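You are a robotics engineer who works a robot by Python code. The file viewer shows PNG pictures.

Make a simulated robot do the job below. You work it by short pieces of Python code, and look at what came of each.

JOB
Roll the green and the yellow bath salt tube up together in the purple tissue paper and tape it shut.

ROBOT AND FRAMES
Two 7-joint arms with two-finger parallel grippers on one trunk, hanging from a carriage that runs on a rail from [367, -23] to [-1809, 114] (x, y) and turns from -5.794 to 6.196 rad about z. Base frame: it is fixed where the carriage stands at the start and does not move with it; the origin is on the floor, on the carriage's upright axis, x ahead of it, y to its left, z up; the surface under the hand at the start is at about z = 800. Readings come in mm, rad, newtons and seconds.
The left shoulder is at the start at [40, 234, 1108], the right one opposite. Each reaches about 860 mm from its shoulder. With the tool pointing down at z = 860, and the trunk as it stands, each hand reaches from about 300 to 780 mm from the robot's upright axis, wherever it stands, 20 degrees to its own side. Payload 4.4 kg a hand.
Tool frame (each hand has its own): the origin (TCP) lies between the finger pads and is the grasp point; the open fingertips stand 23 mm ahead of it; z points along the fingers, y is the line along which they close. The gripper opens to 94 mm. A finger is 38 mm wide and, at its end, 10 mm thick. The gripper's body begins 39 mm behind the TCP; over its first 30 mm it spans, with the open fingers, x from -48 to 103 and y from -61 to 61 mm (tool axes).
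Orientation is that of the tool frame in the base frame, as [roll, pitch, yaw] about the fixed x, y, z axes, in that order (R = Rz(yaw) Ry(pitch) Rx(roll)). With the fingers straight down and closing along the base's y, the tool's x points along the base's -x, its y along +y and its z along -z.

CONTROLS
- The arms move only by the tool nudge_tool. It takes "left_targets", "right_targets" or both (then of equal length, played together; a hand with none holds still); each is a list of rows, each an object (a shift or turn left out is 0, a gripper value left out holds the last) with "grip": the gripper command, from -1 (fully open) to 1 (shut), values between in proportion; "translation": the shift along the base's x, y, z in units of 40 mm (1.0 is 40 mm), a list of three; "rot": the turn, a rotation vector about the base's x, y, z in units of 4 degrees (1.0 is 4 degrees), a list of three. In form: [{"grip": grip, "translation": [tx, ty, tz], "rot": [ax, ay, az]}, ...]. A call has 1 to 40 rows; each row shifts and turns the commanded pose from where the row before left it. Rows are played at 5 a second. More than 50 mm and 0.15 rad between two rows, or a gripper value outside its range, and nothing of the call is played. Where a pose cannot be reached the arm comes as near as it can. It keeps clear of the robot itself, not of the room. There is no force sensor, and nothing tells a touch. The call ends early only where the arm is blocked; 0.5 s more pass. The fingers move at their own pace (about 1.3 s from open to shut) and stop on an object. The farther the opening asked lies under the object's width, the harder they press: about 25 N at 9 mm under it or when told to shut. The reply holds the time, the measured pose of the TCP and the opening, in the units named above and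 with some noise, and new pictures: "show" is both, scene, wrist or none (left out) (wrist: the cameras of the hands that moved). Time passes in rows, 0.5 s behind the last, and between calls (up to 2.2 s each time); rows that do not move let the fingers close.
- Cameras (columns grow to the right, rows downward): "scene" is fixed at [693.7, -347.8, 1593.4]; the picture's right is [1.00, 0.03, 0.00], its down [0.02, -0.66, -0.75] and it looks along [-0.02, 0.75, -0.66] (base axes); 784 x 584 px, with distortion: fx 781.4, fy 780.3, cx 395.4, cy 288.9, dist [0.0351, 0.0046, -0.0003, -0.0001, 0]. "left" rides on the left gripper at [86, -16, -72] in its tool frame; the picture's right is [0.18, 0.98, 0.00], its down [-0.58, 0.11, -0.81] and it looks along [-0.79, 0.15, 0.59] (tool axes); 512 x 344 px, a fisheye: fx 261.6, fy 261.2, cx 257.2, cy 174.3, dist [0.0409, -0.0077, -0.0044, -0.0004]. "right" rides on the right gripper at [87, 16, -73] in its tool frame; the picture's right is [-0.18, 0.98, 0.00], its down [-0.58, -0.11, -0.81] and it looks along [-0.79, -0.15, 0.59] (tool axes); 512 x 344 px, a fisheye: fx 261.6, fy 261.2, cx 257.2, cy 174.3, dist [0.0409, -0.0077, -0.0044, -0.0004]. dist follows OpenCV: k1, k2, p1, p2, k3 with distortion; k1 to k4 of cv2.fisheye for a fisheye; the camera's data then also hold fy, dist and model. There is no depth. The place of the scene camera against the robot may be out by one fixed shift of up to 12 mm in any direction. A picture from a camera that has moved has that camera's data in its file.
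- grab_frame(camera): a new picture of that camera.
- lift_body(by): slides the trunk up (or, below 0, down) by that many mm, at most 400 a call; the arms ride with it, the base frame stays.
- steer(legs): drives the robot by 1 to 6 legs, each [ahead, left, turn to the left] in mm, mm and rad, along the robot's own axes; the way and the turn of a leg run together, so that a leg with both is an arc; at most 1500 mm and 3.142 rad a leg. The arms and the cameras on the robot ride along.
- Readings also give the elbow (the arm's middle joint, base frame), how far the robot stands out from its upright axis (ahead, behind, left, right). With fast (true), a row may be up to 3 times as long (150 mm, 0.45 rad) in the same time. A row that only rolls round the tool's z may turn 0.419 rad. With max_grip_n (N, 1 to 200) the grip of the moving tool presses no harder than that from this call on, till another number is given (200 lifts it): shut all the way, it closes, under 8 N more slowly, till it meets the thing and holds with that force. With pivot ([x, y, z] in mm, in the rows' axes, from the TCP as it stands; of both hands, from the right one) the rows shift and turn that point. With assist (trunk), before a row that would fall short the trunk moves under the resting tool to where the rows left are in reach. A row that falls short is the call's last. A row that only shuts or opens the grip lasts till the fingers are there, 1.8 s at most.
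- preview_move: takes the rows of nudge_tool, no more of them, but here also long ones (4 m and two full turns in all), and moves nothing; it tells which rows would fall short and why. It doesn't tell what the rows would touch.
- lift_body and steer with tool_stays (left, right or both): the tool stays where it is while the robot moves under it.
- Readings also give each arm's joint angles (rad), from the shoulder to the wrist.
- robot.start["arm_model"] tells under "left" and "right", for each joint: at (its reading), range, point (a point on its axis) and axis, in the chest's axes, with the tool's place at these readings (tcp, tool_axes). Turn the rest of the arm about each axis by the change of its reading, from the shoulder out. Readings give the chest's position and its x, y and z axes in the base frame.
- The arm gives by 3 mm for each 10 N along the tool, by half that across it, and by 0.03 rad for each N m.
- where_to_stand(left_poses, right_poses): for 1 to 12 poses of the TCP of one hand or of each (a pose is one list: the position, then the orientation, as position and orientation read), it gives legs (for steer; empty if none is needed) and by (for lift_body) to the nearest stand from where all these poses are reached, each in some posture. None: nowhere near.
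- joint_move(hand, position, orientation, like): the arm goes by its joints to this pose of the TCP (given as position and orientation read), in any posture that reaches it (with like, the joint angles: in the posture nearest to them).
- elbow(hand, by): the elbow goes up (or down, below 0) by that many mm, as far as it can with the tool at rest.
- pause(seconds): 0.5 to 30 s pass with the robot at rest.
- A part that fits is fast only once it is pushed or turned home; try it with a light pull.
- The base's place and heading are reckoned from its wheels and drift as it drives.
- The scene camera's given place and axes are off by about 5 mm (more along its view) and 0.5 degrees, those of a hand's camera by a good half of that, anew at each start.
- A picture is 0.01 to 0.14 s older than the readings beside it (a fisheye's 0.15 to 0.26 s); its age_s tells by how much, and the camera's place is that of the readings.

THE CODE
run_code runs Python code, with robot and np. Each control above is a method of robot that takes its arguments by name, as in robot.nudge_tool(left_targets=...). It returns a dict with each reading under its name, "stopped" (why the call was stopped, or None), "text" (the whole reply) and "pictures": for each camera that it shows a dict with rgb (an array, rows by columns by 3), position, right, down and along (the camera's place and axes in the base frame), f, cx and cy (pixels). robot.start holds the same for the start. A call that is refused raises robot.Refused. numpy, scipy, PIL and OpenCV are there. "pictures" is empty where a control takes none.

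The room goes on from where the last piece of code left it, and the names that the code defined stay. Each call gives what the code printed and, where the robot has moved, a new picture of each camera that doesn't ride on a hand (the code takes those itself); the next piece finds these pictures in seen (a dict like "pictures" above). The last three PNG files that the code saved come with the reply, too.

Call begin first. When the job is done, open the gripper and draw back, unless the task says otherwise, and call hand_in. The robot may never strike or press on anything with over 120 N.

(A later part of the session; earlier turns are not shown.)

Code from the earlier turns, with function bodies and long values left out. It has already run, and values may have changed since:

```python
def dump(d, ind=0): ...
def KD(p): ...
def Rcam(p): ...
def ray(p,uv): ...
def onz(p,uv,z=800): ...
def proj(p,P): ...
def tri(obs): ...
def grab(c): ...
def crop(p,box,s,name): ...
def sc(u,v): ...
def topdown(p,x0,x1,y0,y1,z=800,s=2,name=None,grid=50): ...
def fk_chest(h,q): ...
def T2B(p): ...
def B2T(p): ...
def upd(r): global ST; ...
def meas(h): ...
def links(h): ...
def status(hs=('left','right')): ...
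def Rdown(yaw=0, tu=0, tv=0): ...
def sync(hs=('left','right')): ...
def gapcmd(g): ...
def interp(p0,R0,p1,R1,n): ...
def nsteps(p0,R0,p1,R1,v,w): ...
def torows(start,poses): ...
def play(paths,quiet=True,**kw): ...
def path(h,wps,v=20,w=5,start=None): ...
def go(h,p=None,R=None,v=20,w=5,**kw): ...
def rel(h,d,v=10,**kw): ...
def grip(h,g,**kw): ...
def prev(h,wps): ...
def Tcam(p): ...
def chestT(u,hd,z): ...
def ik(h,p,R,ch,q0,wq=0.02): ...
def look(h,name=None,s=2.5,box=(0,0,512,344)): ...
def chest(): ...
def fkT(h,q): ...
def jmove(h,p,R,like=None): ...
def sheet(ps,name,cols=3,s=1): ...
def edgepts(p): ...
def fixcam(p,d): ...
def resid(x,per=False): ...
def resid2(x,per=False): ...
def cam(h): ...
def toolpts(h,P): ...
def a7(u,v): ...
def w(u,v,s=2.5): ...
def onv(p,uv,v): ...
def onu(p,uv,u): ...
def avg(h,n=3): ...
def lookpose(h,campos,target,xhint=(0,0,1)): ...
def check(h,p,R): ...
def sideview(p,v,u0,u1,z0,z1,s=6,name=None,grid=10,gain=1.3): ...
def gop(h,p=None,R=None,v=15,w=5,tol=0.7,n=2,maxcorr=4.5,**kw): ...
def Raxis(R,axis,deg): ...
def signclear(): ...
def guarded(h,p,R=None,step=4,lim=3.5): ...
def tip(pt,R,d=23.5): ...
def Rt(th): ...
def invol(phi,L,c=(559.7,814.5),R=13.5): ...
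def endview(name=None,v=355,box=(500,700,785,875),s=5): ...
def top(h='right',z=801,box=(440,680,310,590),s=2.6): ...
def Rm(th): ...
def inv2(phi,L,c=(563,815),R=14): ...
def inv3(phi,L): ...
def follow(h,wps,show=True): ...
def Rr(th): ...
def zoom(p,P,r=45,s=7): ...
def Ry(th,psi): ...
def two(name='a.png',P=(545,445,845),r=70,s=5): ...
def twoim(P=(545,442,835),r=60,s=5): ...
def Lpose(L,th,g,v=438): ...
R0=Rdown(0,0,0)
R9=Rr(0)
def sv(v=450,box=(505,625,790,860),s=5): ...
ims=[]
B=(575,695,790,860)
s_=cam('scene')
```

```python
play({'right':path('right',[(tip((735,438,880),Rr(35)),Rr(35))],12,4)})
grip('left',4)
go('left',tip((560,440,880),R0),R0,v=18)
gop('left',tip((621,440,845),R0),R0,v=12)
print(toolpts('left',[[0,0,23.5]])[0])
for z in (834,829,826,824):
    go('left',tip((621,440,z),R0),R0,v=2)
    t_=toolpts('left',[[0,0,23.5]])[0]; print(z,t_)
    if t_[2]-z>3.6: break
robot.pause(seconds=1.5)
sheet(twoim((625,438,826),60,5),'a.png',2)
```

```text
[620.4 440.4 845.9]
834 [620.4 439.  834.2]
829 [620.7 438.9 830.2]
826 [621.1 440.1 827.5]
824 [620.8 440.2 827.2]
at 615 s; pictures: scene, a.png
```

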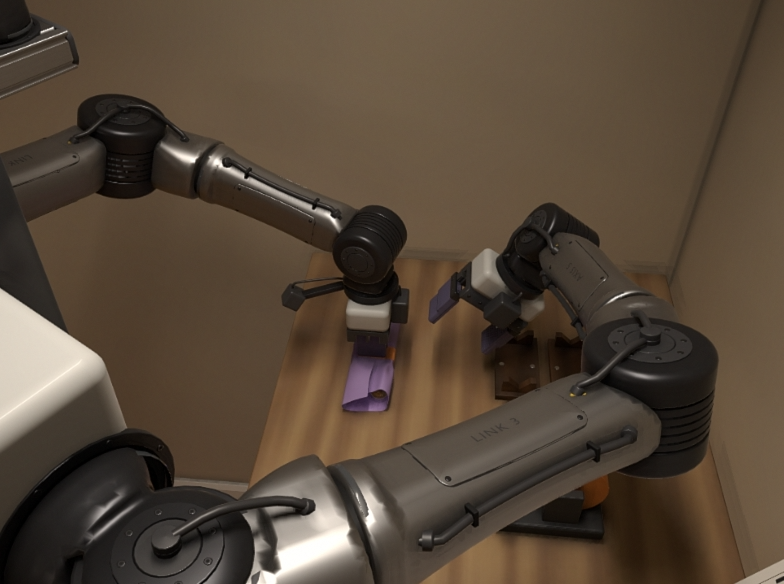

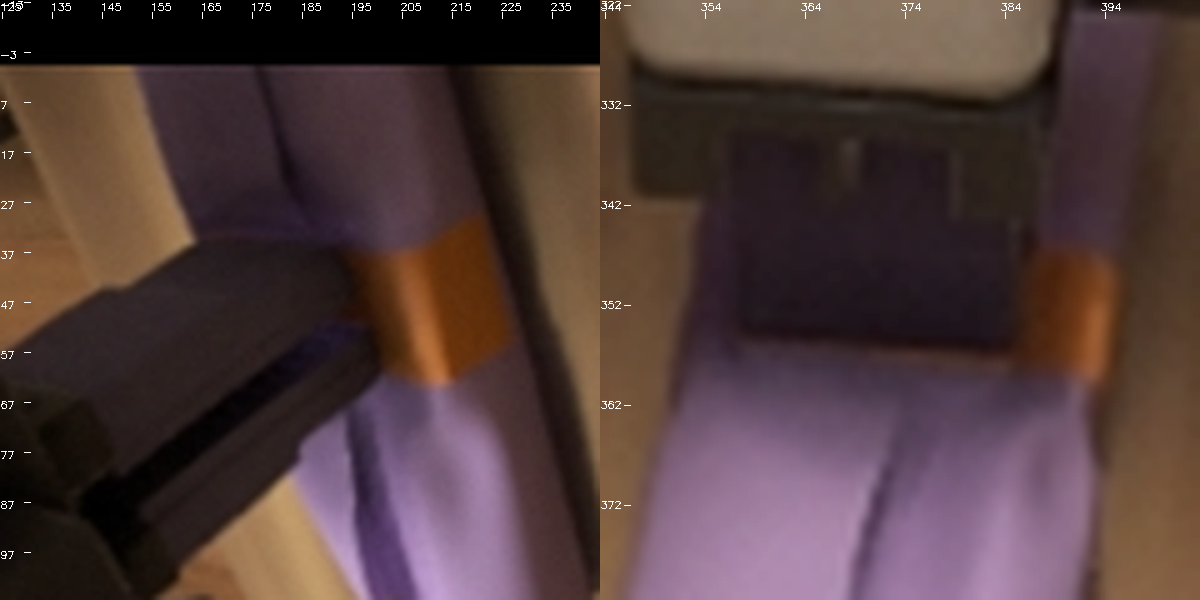

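```python
rel('left',(0,0,10),v=2)
rel('left',(0,0,50),v=12)
go('left',(500,450,930),Rdown(0,0,-10),v=18)
grip('left',90)
# right hand to end-on observer pose
RO=Rdown(90,25,0)
w=[((730,400,960),Rr(10)),((680,300,960),Rdown(-90)),]
print(prev('right',w))
robot.pause(seconds=3)
s_=cam('scene'); topdown(s_,550,710,330,580,z=828,s=4,name='c.png',grid=20)
look('left','a.png',2.5)
status()
```

```text
every row is in reach
left T [497.5 450.3 931.2] z [0.178, 0.004, -0.984] x [-0.984, 0.007, -0.178] gap 90.0 elbow [ 156.2  527.8 1128.8] q [1.5, 0.68, -1.67, 2.04, 1.39, -1.3, 0.35]
right T [747.5 439.6 901.3] z [-0.577, -0.002, -0.817] x [-0.004, 1.0, 0.0] gap 76.4 elbow [ 876.9  127.2 1128. ] q [1.52, 0.48, -1.86, 1.25, -0.86, 1.2, -0.01]
t 621.2 base [347.6, -22.1, 0.956] chest [350.8, -22.5, 1152.3] stopped None
at 624 s; pictures: scene, c.png, a.png
```

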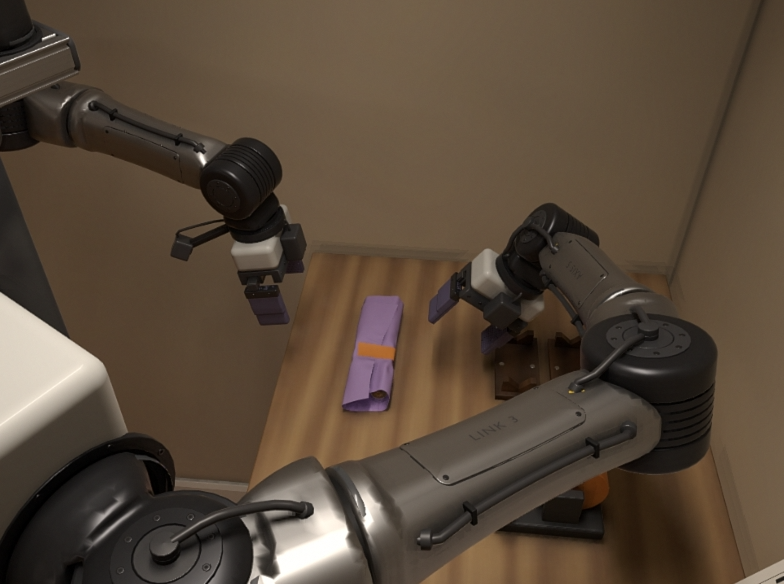

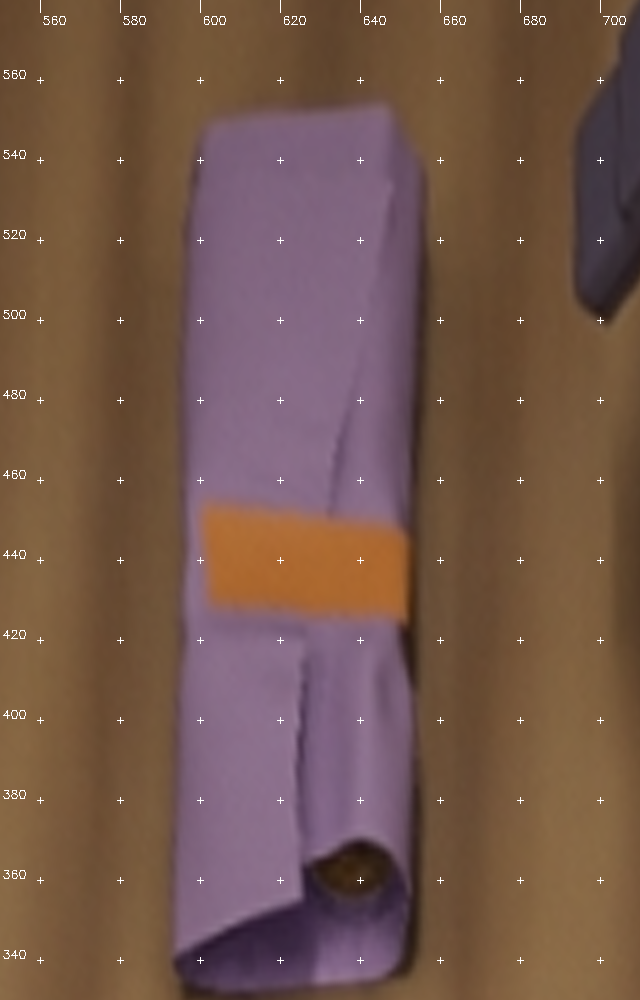

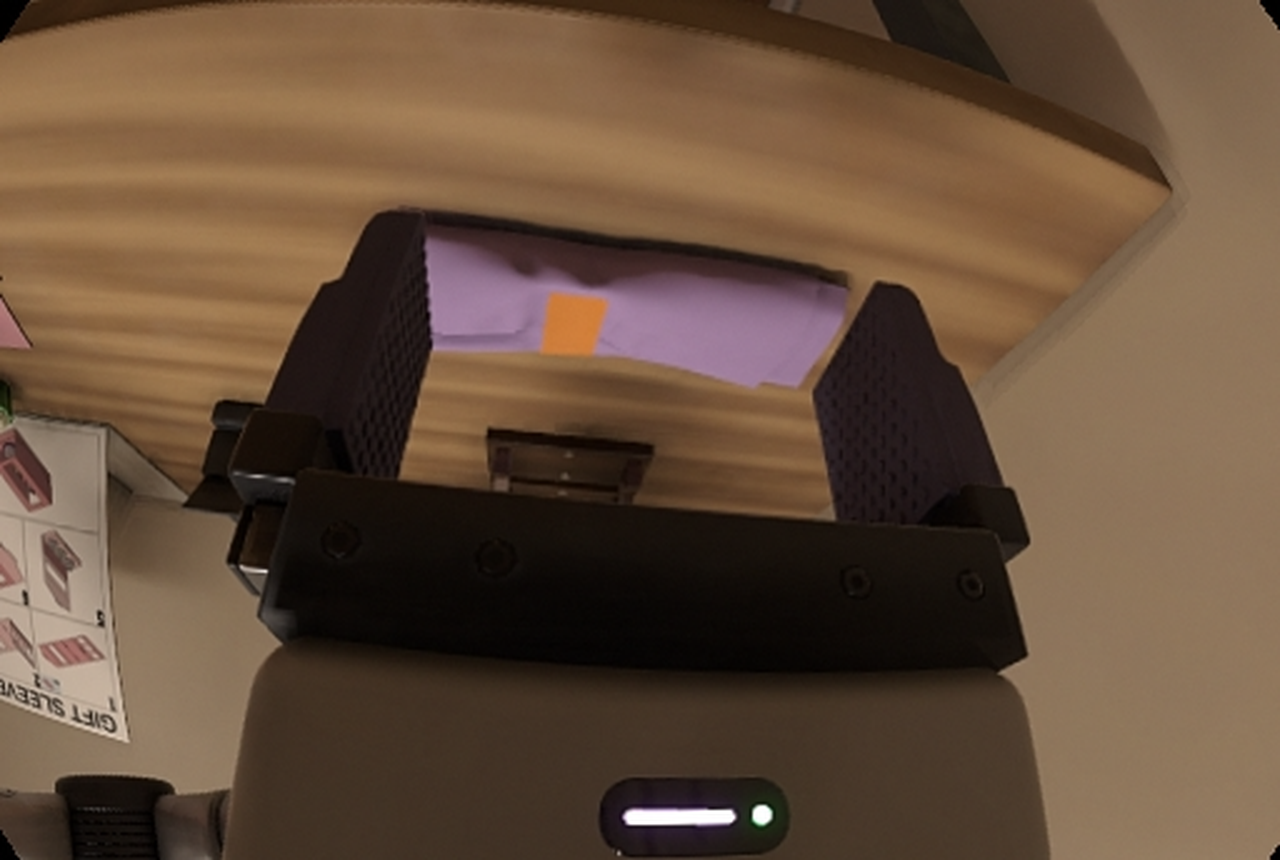

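```python
w=[((720,400,960),Rr(10)),((660,300,970),Rdown(-90)),((655,280,970),Rdown(0)),((650,270,960),Rdown(90)),((635,265,870),RO)]
print(prev('right',w))
```

```text
every row is in reach
at 624 s; pictures: scene
```

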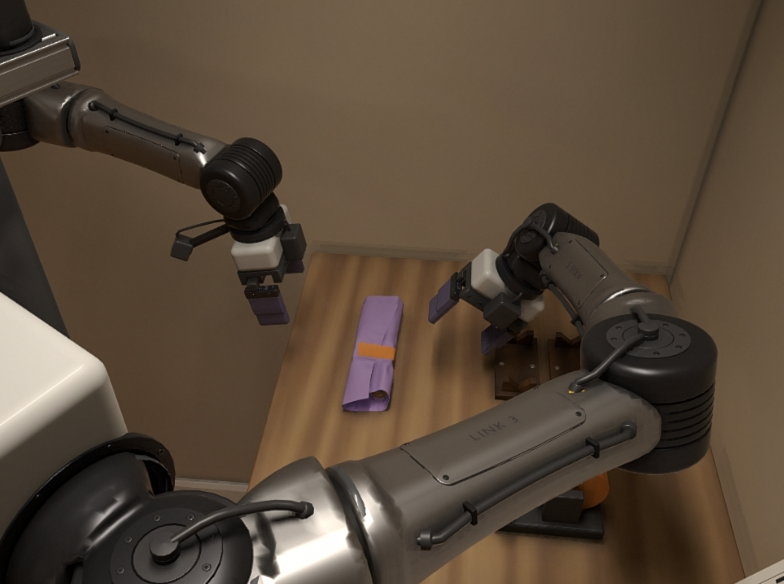

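```python
w=[((720,400,960),Rr(10)),((640,300,970),Rdown(-90)),((635,280,970),Rdown(0)),((635,270,960),Rdown(90)),((630,265,875),RO)]
follow('right',w)
print(signclear())
for wp in w:
    play({'right':path('right',[wp],18,6)})
    sc=signclear(); print(wp[0],sc)
    if sc<110: print('near sign'); break
grip('right',90)
look('right','a.png',2.5)
endview('b.png',v=376,box=(570,690,785,860),s=8)
status()
```

```text
[720 400 960] [1.84, 0.49, -2.05, 1.66, -1.19, 1.12, 0.46] 0.0 0.0 elbow [ 875.7  119.5 1228.9] wrist [ 748.1  400.  1119.5]
[640 300 970] [2.0, 0.46, -2.13, 2.13, -1.41, 1.07, 0.98] 0.0 0.0 elbow [ 861.8  112.7 1282.4] wrist [ 640.  300. 1132.]
[635 280 970] [1.95, 0.51, -2.07, 2.2, -1.46, 1.14, -0.53] 0.0 0.0 elbow [ 875.2  102.8 1265.6] wrist [ 635.   279.9 1132. ]
[635 270 960] [1.9, 0.54, -2.04, 2.24, -1.52, 1.17, -2.07] 0.0 0.0 elbow [ 883.2   99.1 1248.9] wrist [ 635.1  270.  1122. ]
[630 265 875] [1.62, 0.62, -2.12, 2.39, -2.41, 1.11, -1.67] 0.0 0.0 elbow [ 907.4   81.6 1151.4] wrist [ 630.1  196.6 1021.8]
178.8
(720, 400, 960) 236.7
(640, 300, 970) 289.0
(635, 280, 970) 264.4
(635, 270, 960) 244.6
(630, 265, 875) 166.2
left T [497.4 450.5 931. ] z [0.178, 0.004, -0.984] x [-0.984, 0.007, -0.178] gap 90.0 elbow [ 152.8  528.7 1127.7] q [1.5, 0.68, -1.68, 2.03, 1.39, -1.3, 0.35]
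right T [629.6 268.7 876. ] z [-0.0, 0.422, -0.906] x [0.002, -0.906, -0.422] gap 89.6 elbow [ 901.7   89.6 1165.7] q [1.66, 0.6, -2.16, 2.38, -2.41, 1.08, -1.64]
t 637.2 base [347.6, -22.1, 0.956] chest [350.0, -20.9, 1155.7] stopped None
at 637 s; pictures: scene, a.png, b.png
```

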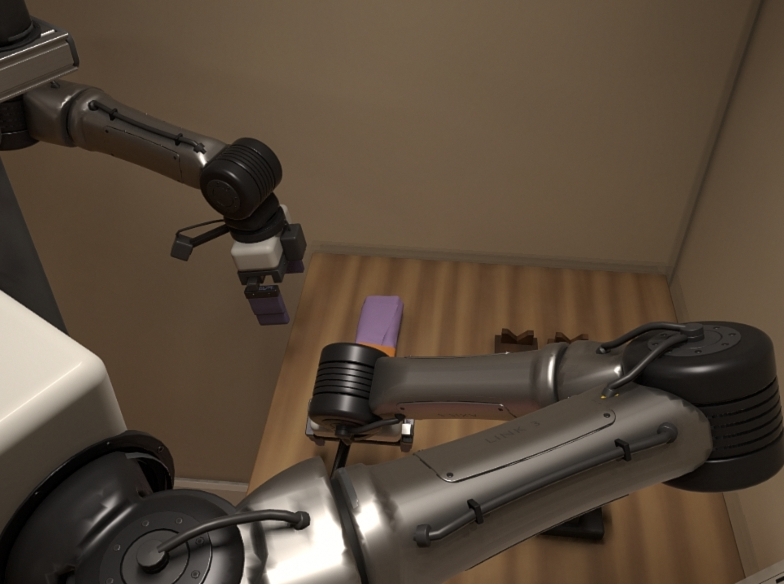

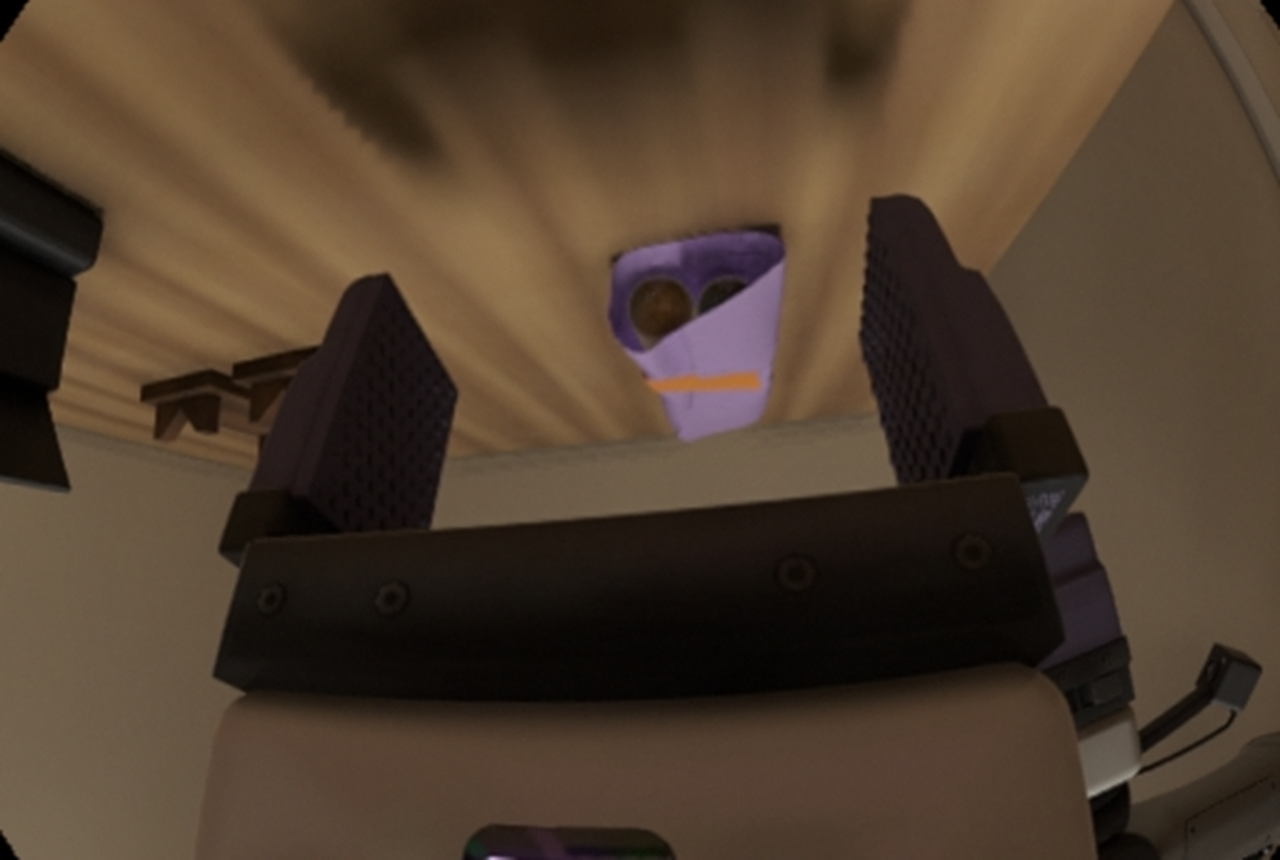

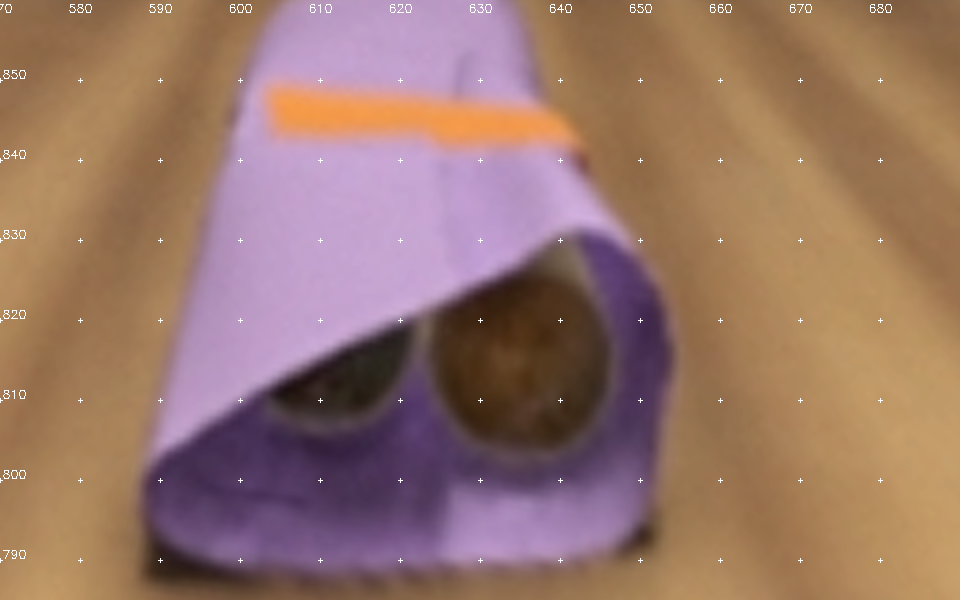

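```python
s0=cam('scene')
wr=[((630,240,980),Rdown(90)),((620,200,1020),Rdown(30))]
wl=[((440,480,1010),Rdown(0))]
print(prev('right',wr),prev('left',wl)); follow('right',wr)
for wp in wr:
    play({'right':path('right',[wp],18,6)}); print(signclear())
play({'left':path('left',wl,18,5)})
grip('right',94); grip('left',94)
robot.pause(seconds=15)
s_=cam('scene')
st=robot.start['pictures']['scene']['rgb'] if 'scene' in robot.start['pictures'] else s_['rgb']
sheet([st,s_['rgb']],'a.png',2)
sheet([look('left'),look('right')],'b.png',2,1.6)
topdown(s_,550,710,330,580,z=828,s=4,name='c.png',grid=20)
status()
```

```text
every row is in reach every row is in reach
[630 240 980] [1.94, 0.59, -2.02, 2.34, -1.51, 1.19, -2.01] 0.0 0.0 elbow [ 890.4   81.7 1260.7] wrist [ 630.1  240.  1142. ]
[ 620  200 1020] [2.07, 0.62, -2.0, 2.46, -1.38, 1.19, -0.93] 0.9 0.8 elbow [ 888.1   55.8 1299.1] wrist [ 620.6  203.1 1182.1]
256.5
285.8
left T [ 439.   480.7 1011.7] z [0.005, 0.003, -1.0] x [-1.0, 0.007, -0.005] gap 93.9 elbow [ 113.9  529.8 1181.9] q [1.65, 0.78, -1.62, 2.05, 1.62, -1.54, 0.23]
right T [ 620.1  201.3 1019.3] z [0.003, -0.0, -1.0] x [-0.866, -0.501, -0.002] gap 93.3 elbow [ 881.9   56.1 1311. ] q [2.1, 0.61, -2.04, 2.46, -1.4, 1.16, -0.92]
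t 644.3 base [347.6, -22.1, 0.956] chest [350.8, -21.6, 1155.6] stopped None
at 659 s; pictures: scene, a.png, b.png, c.png
```

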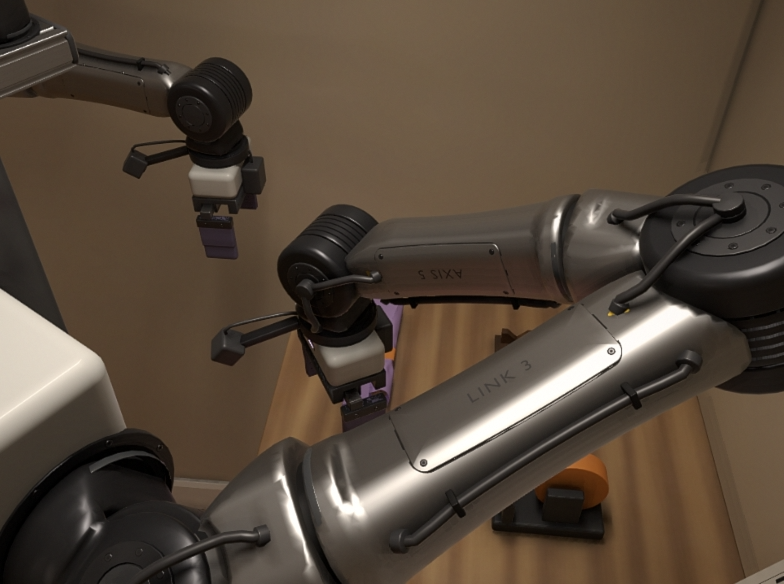

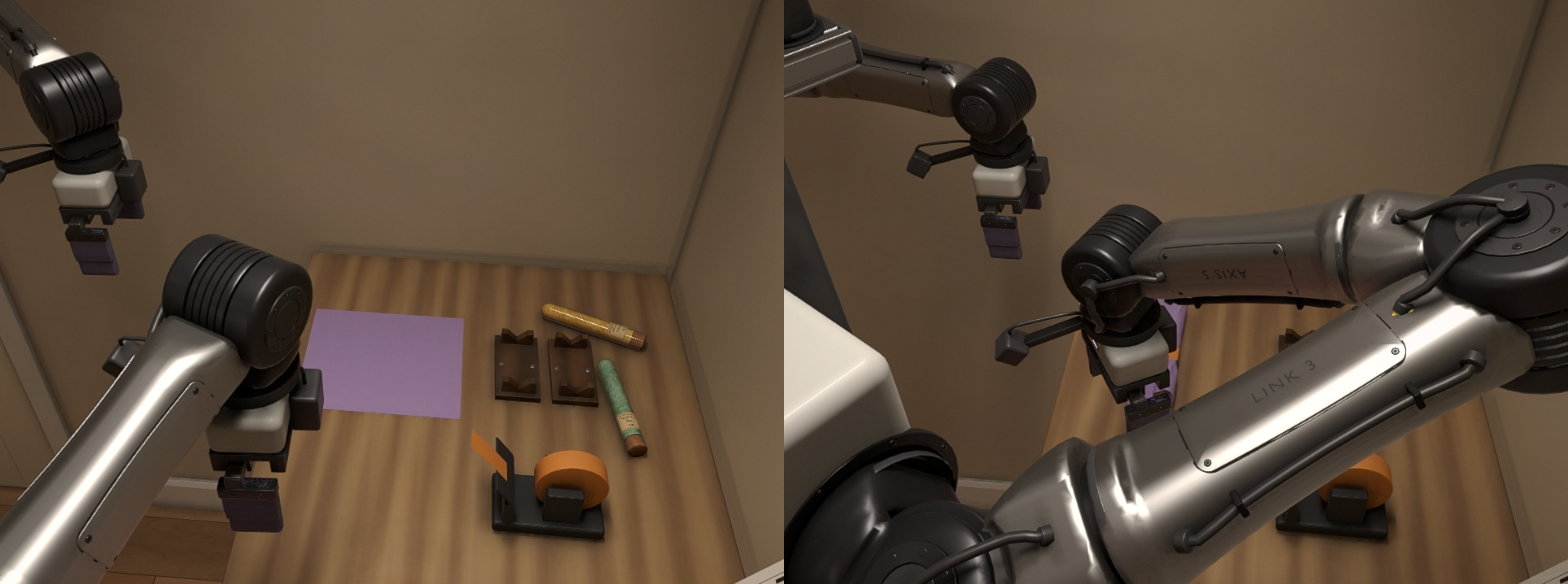

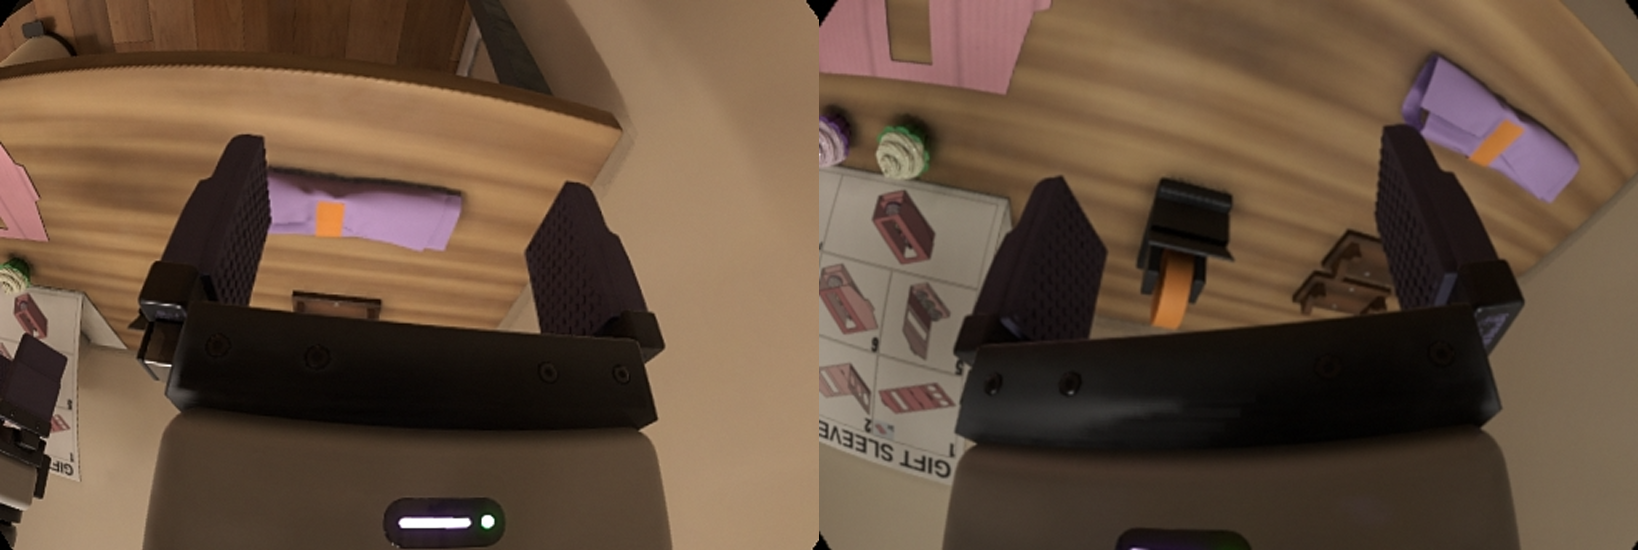

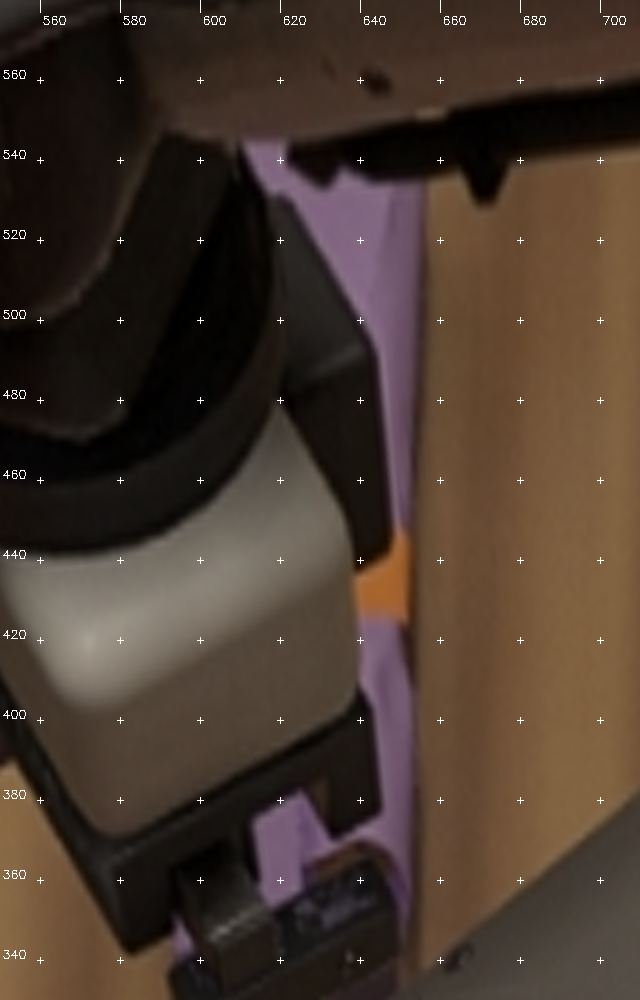

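Request:
hand_in()

```text
Handed in.
```

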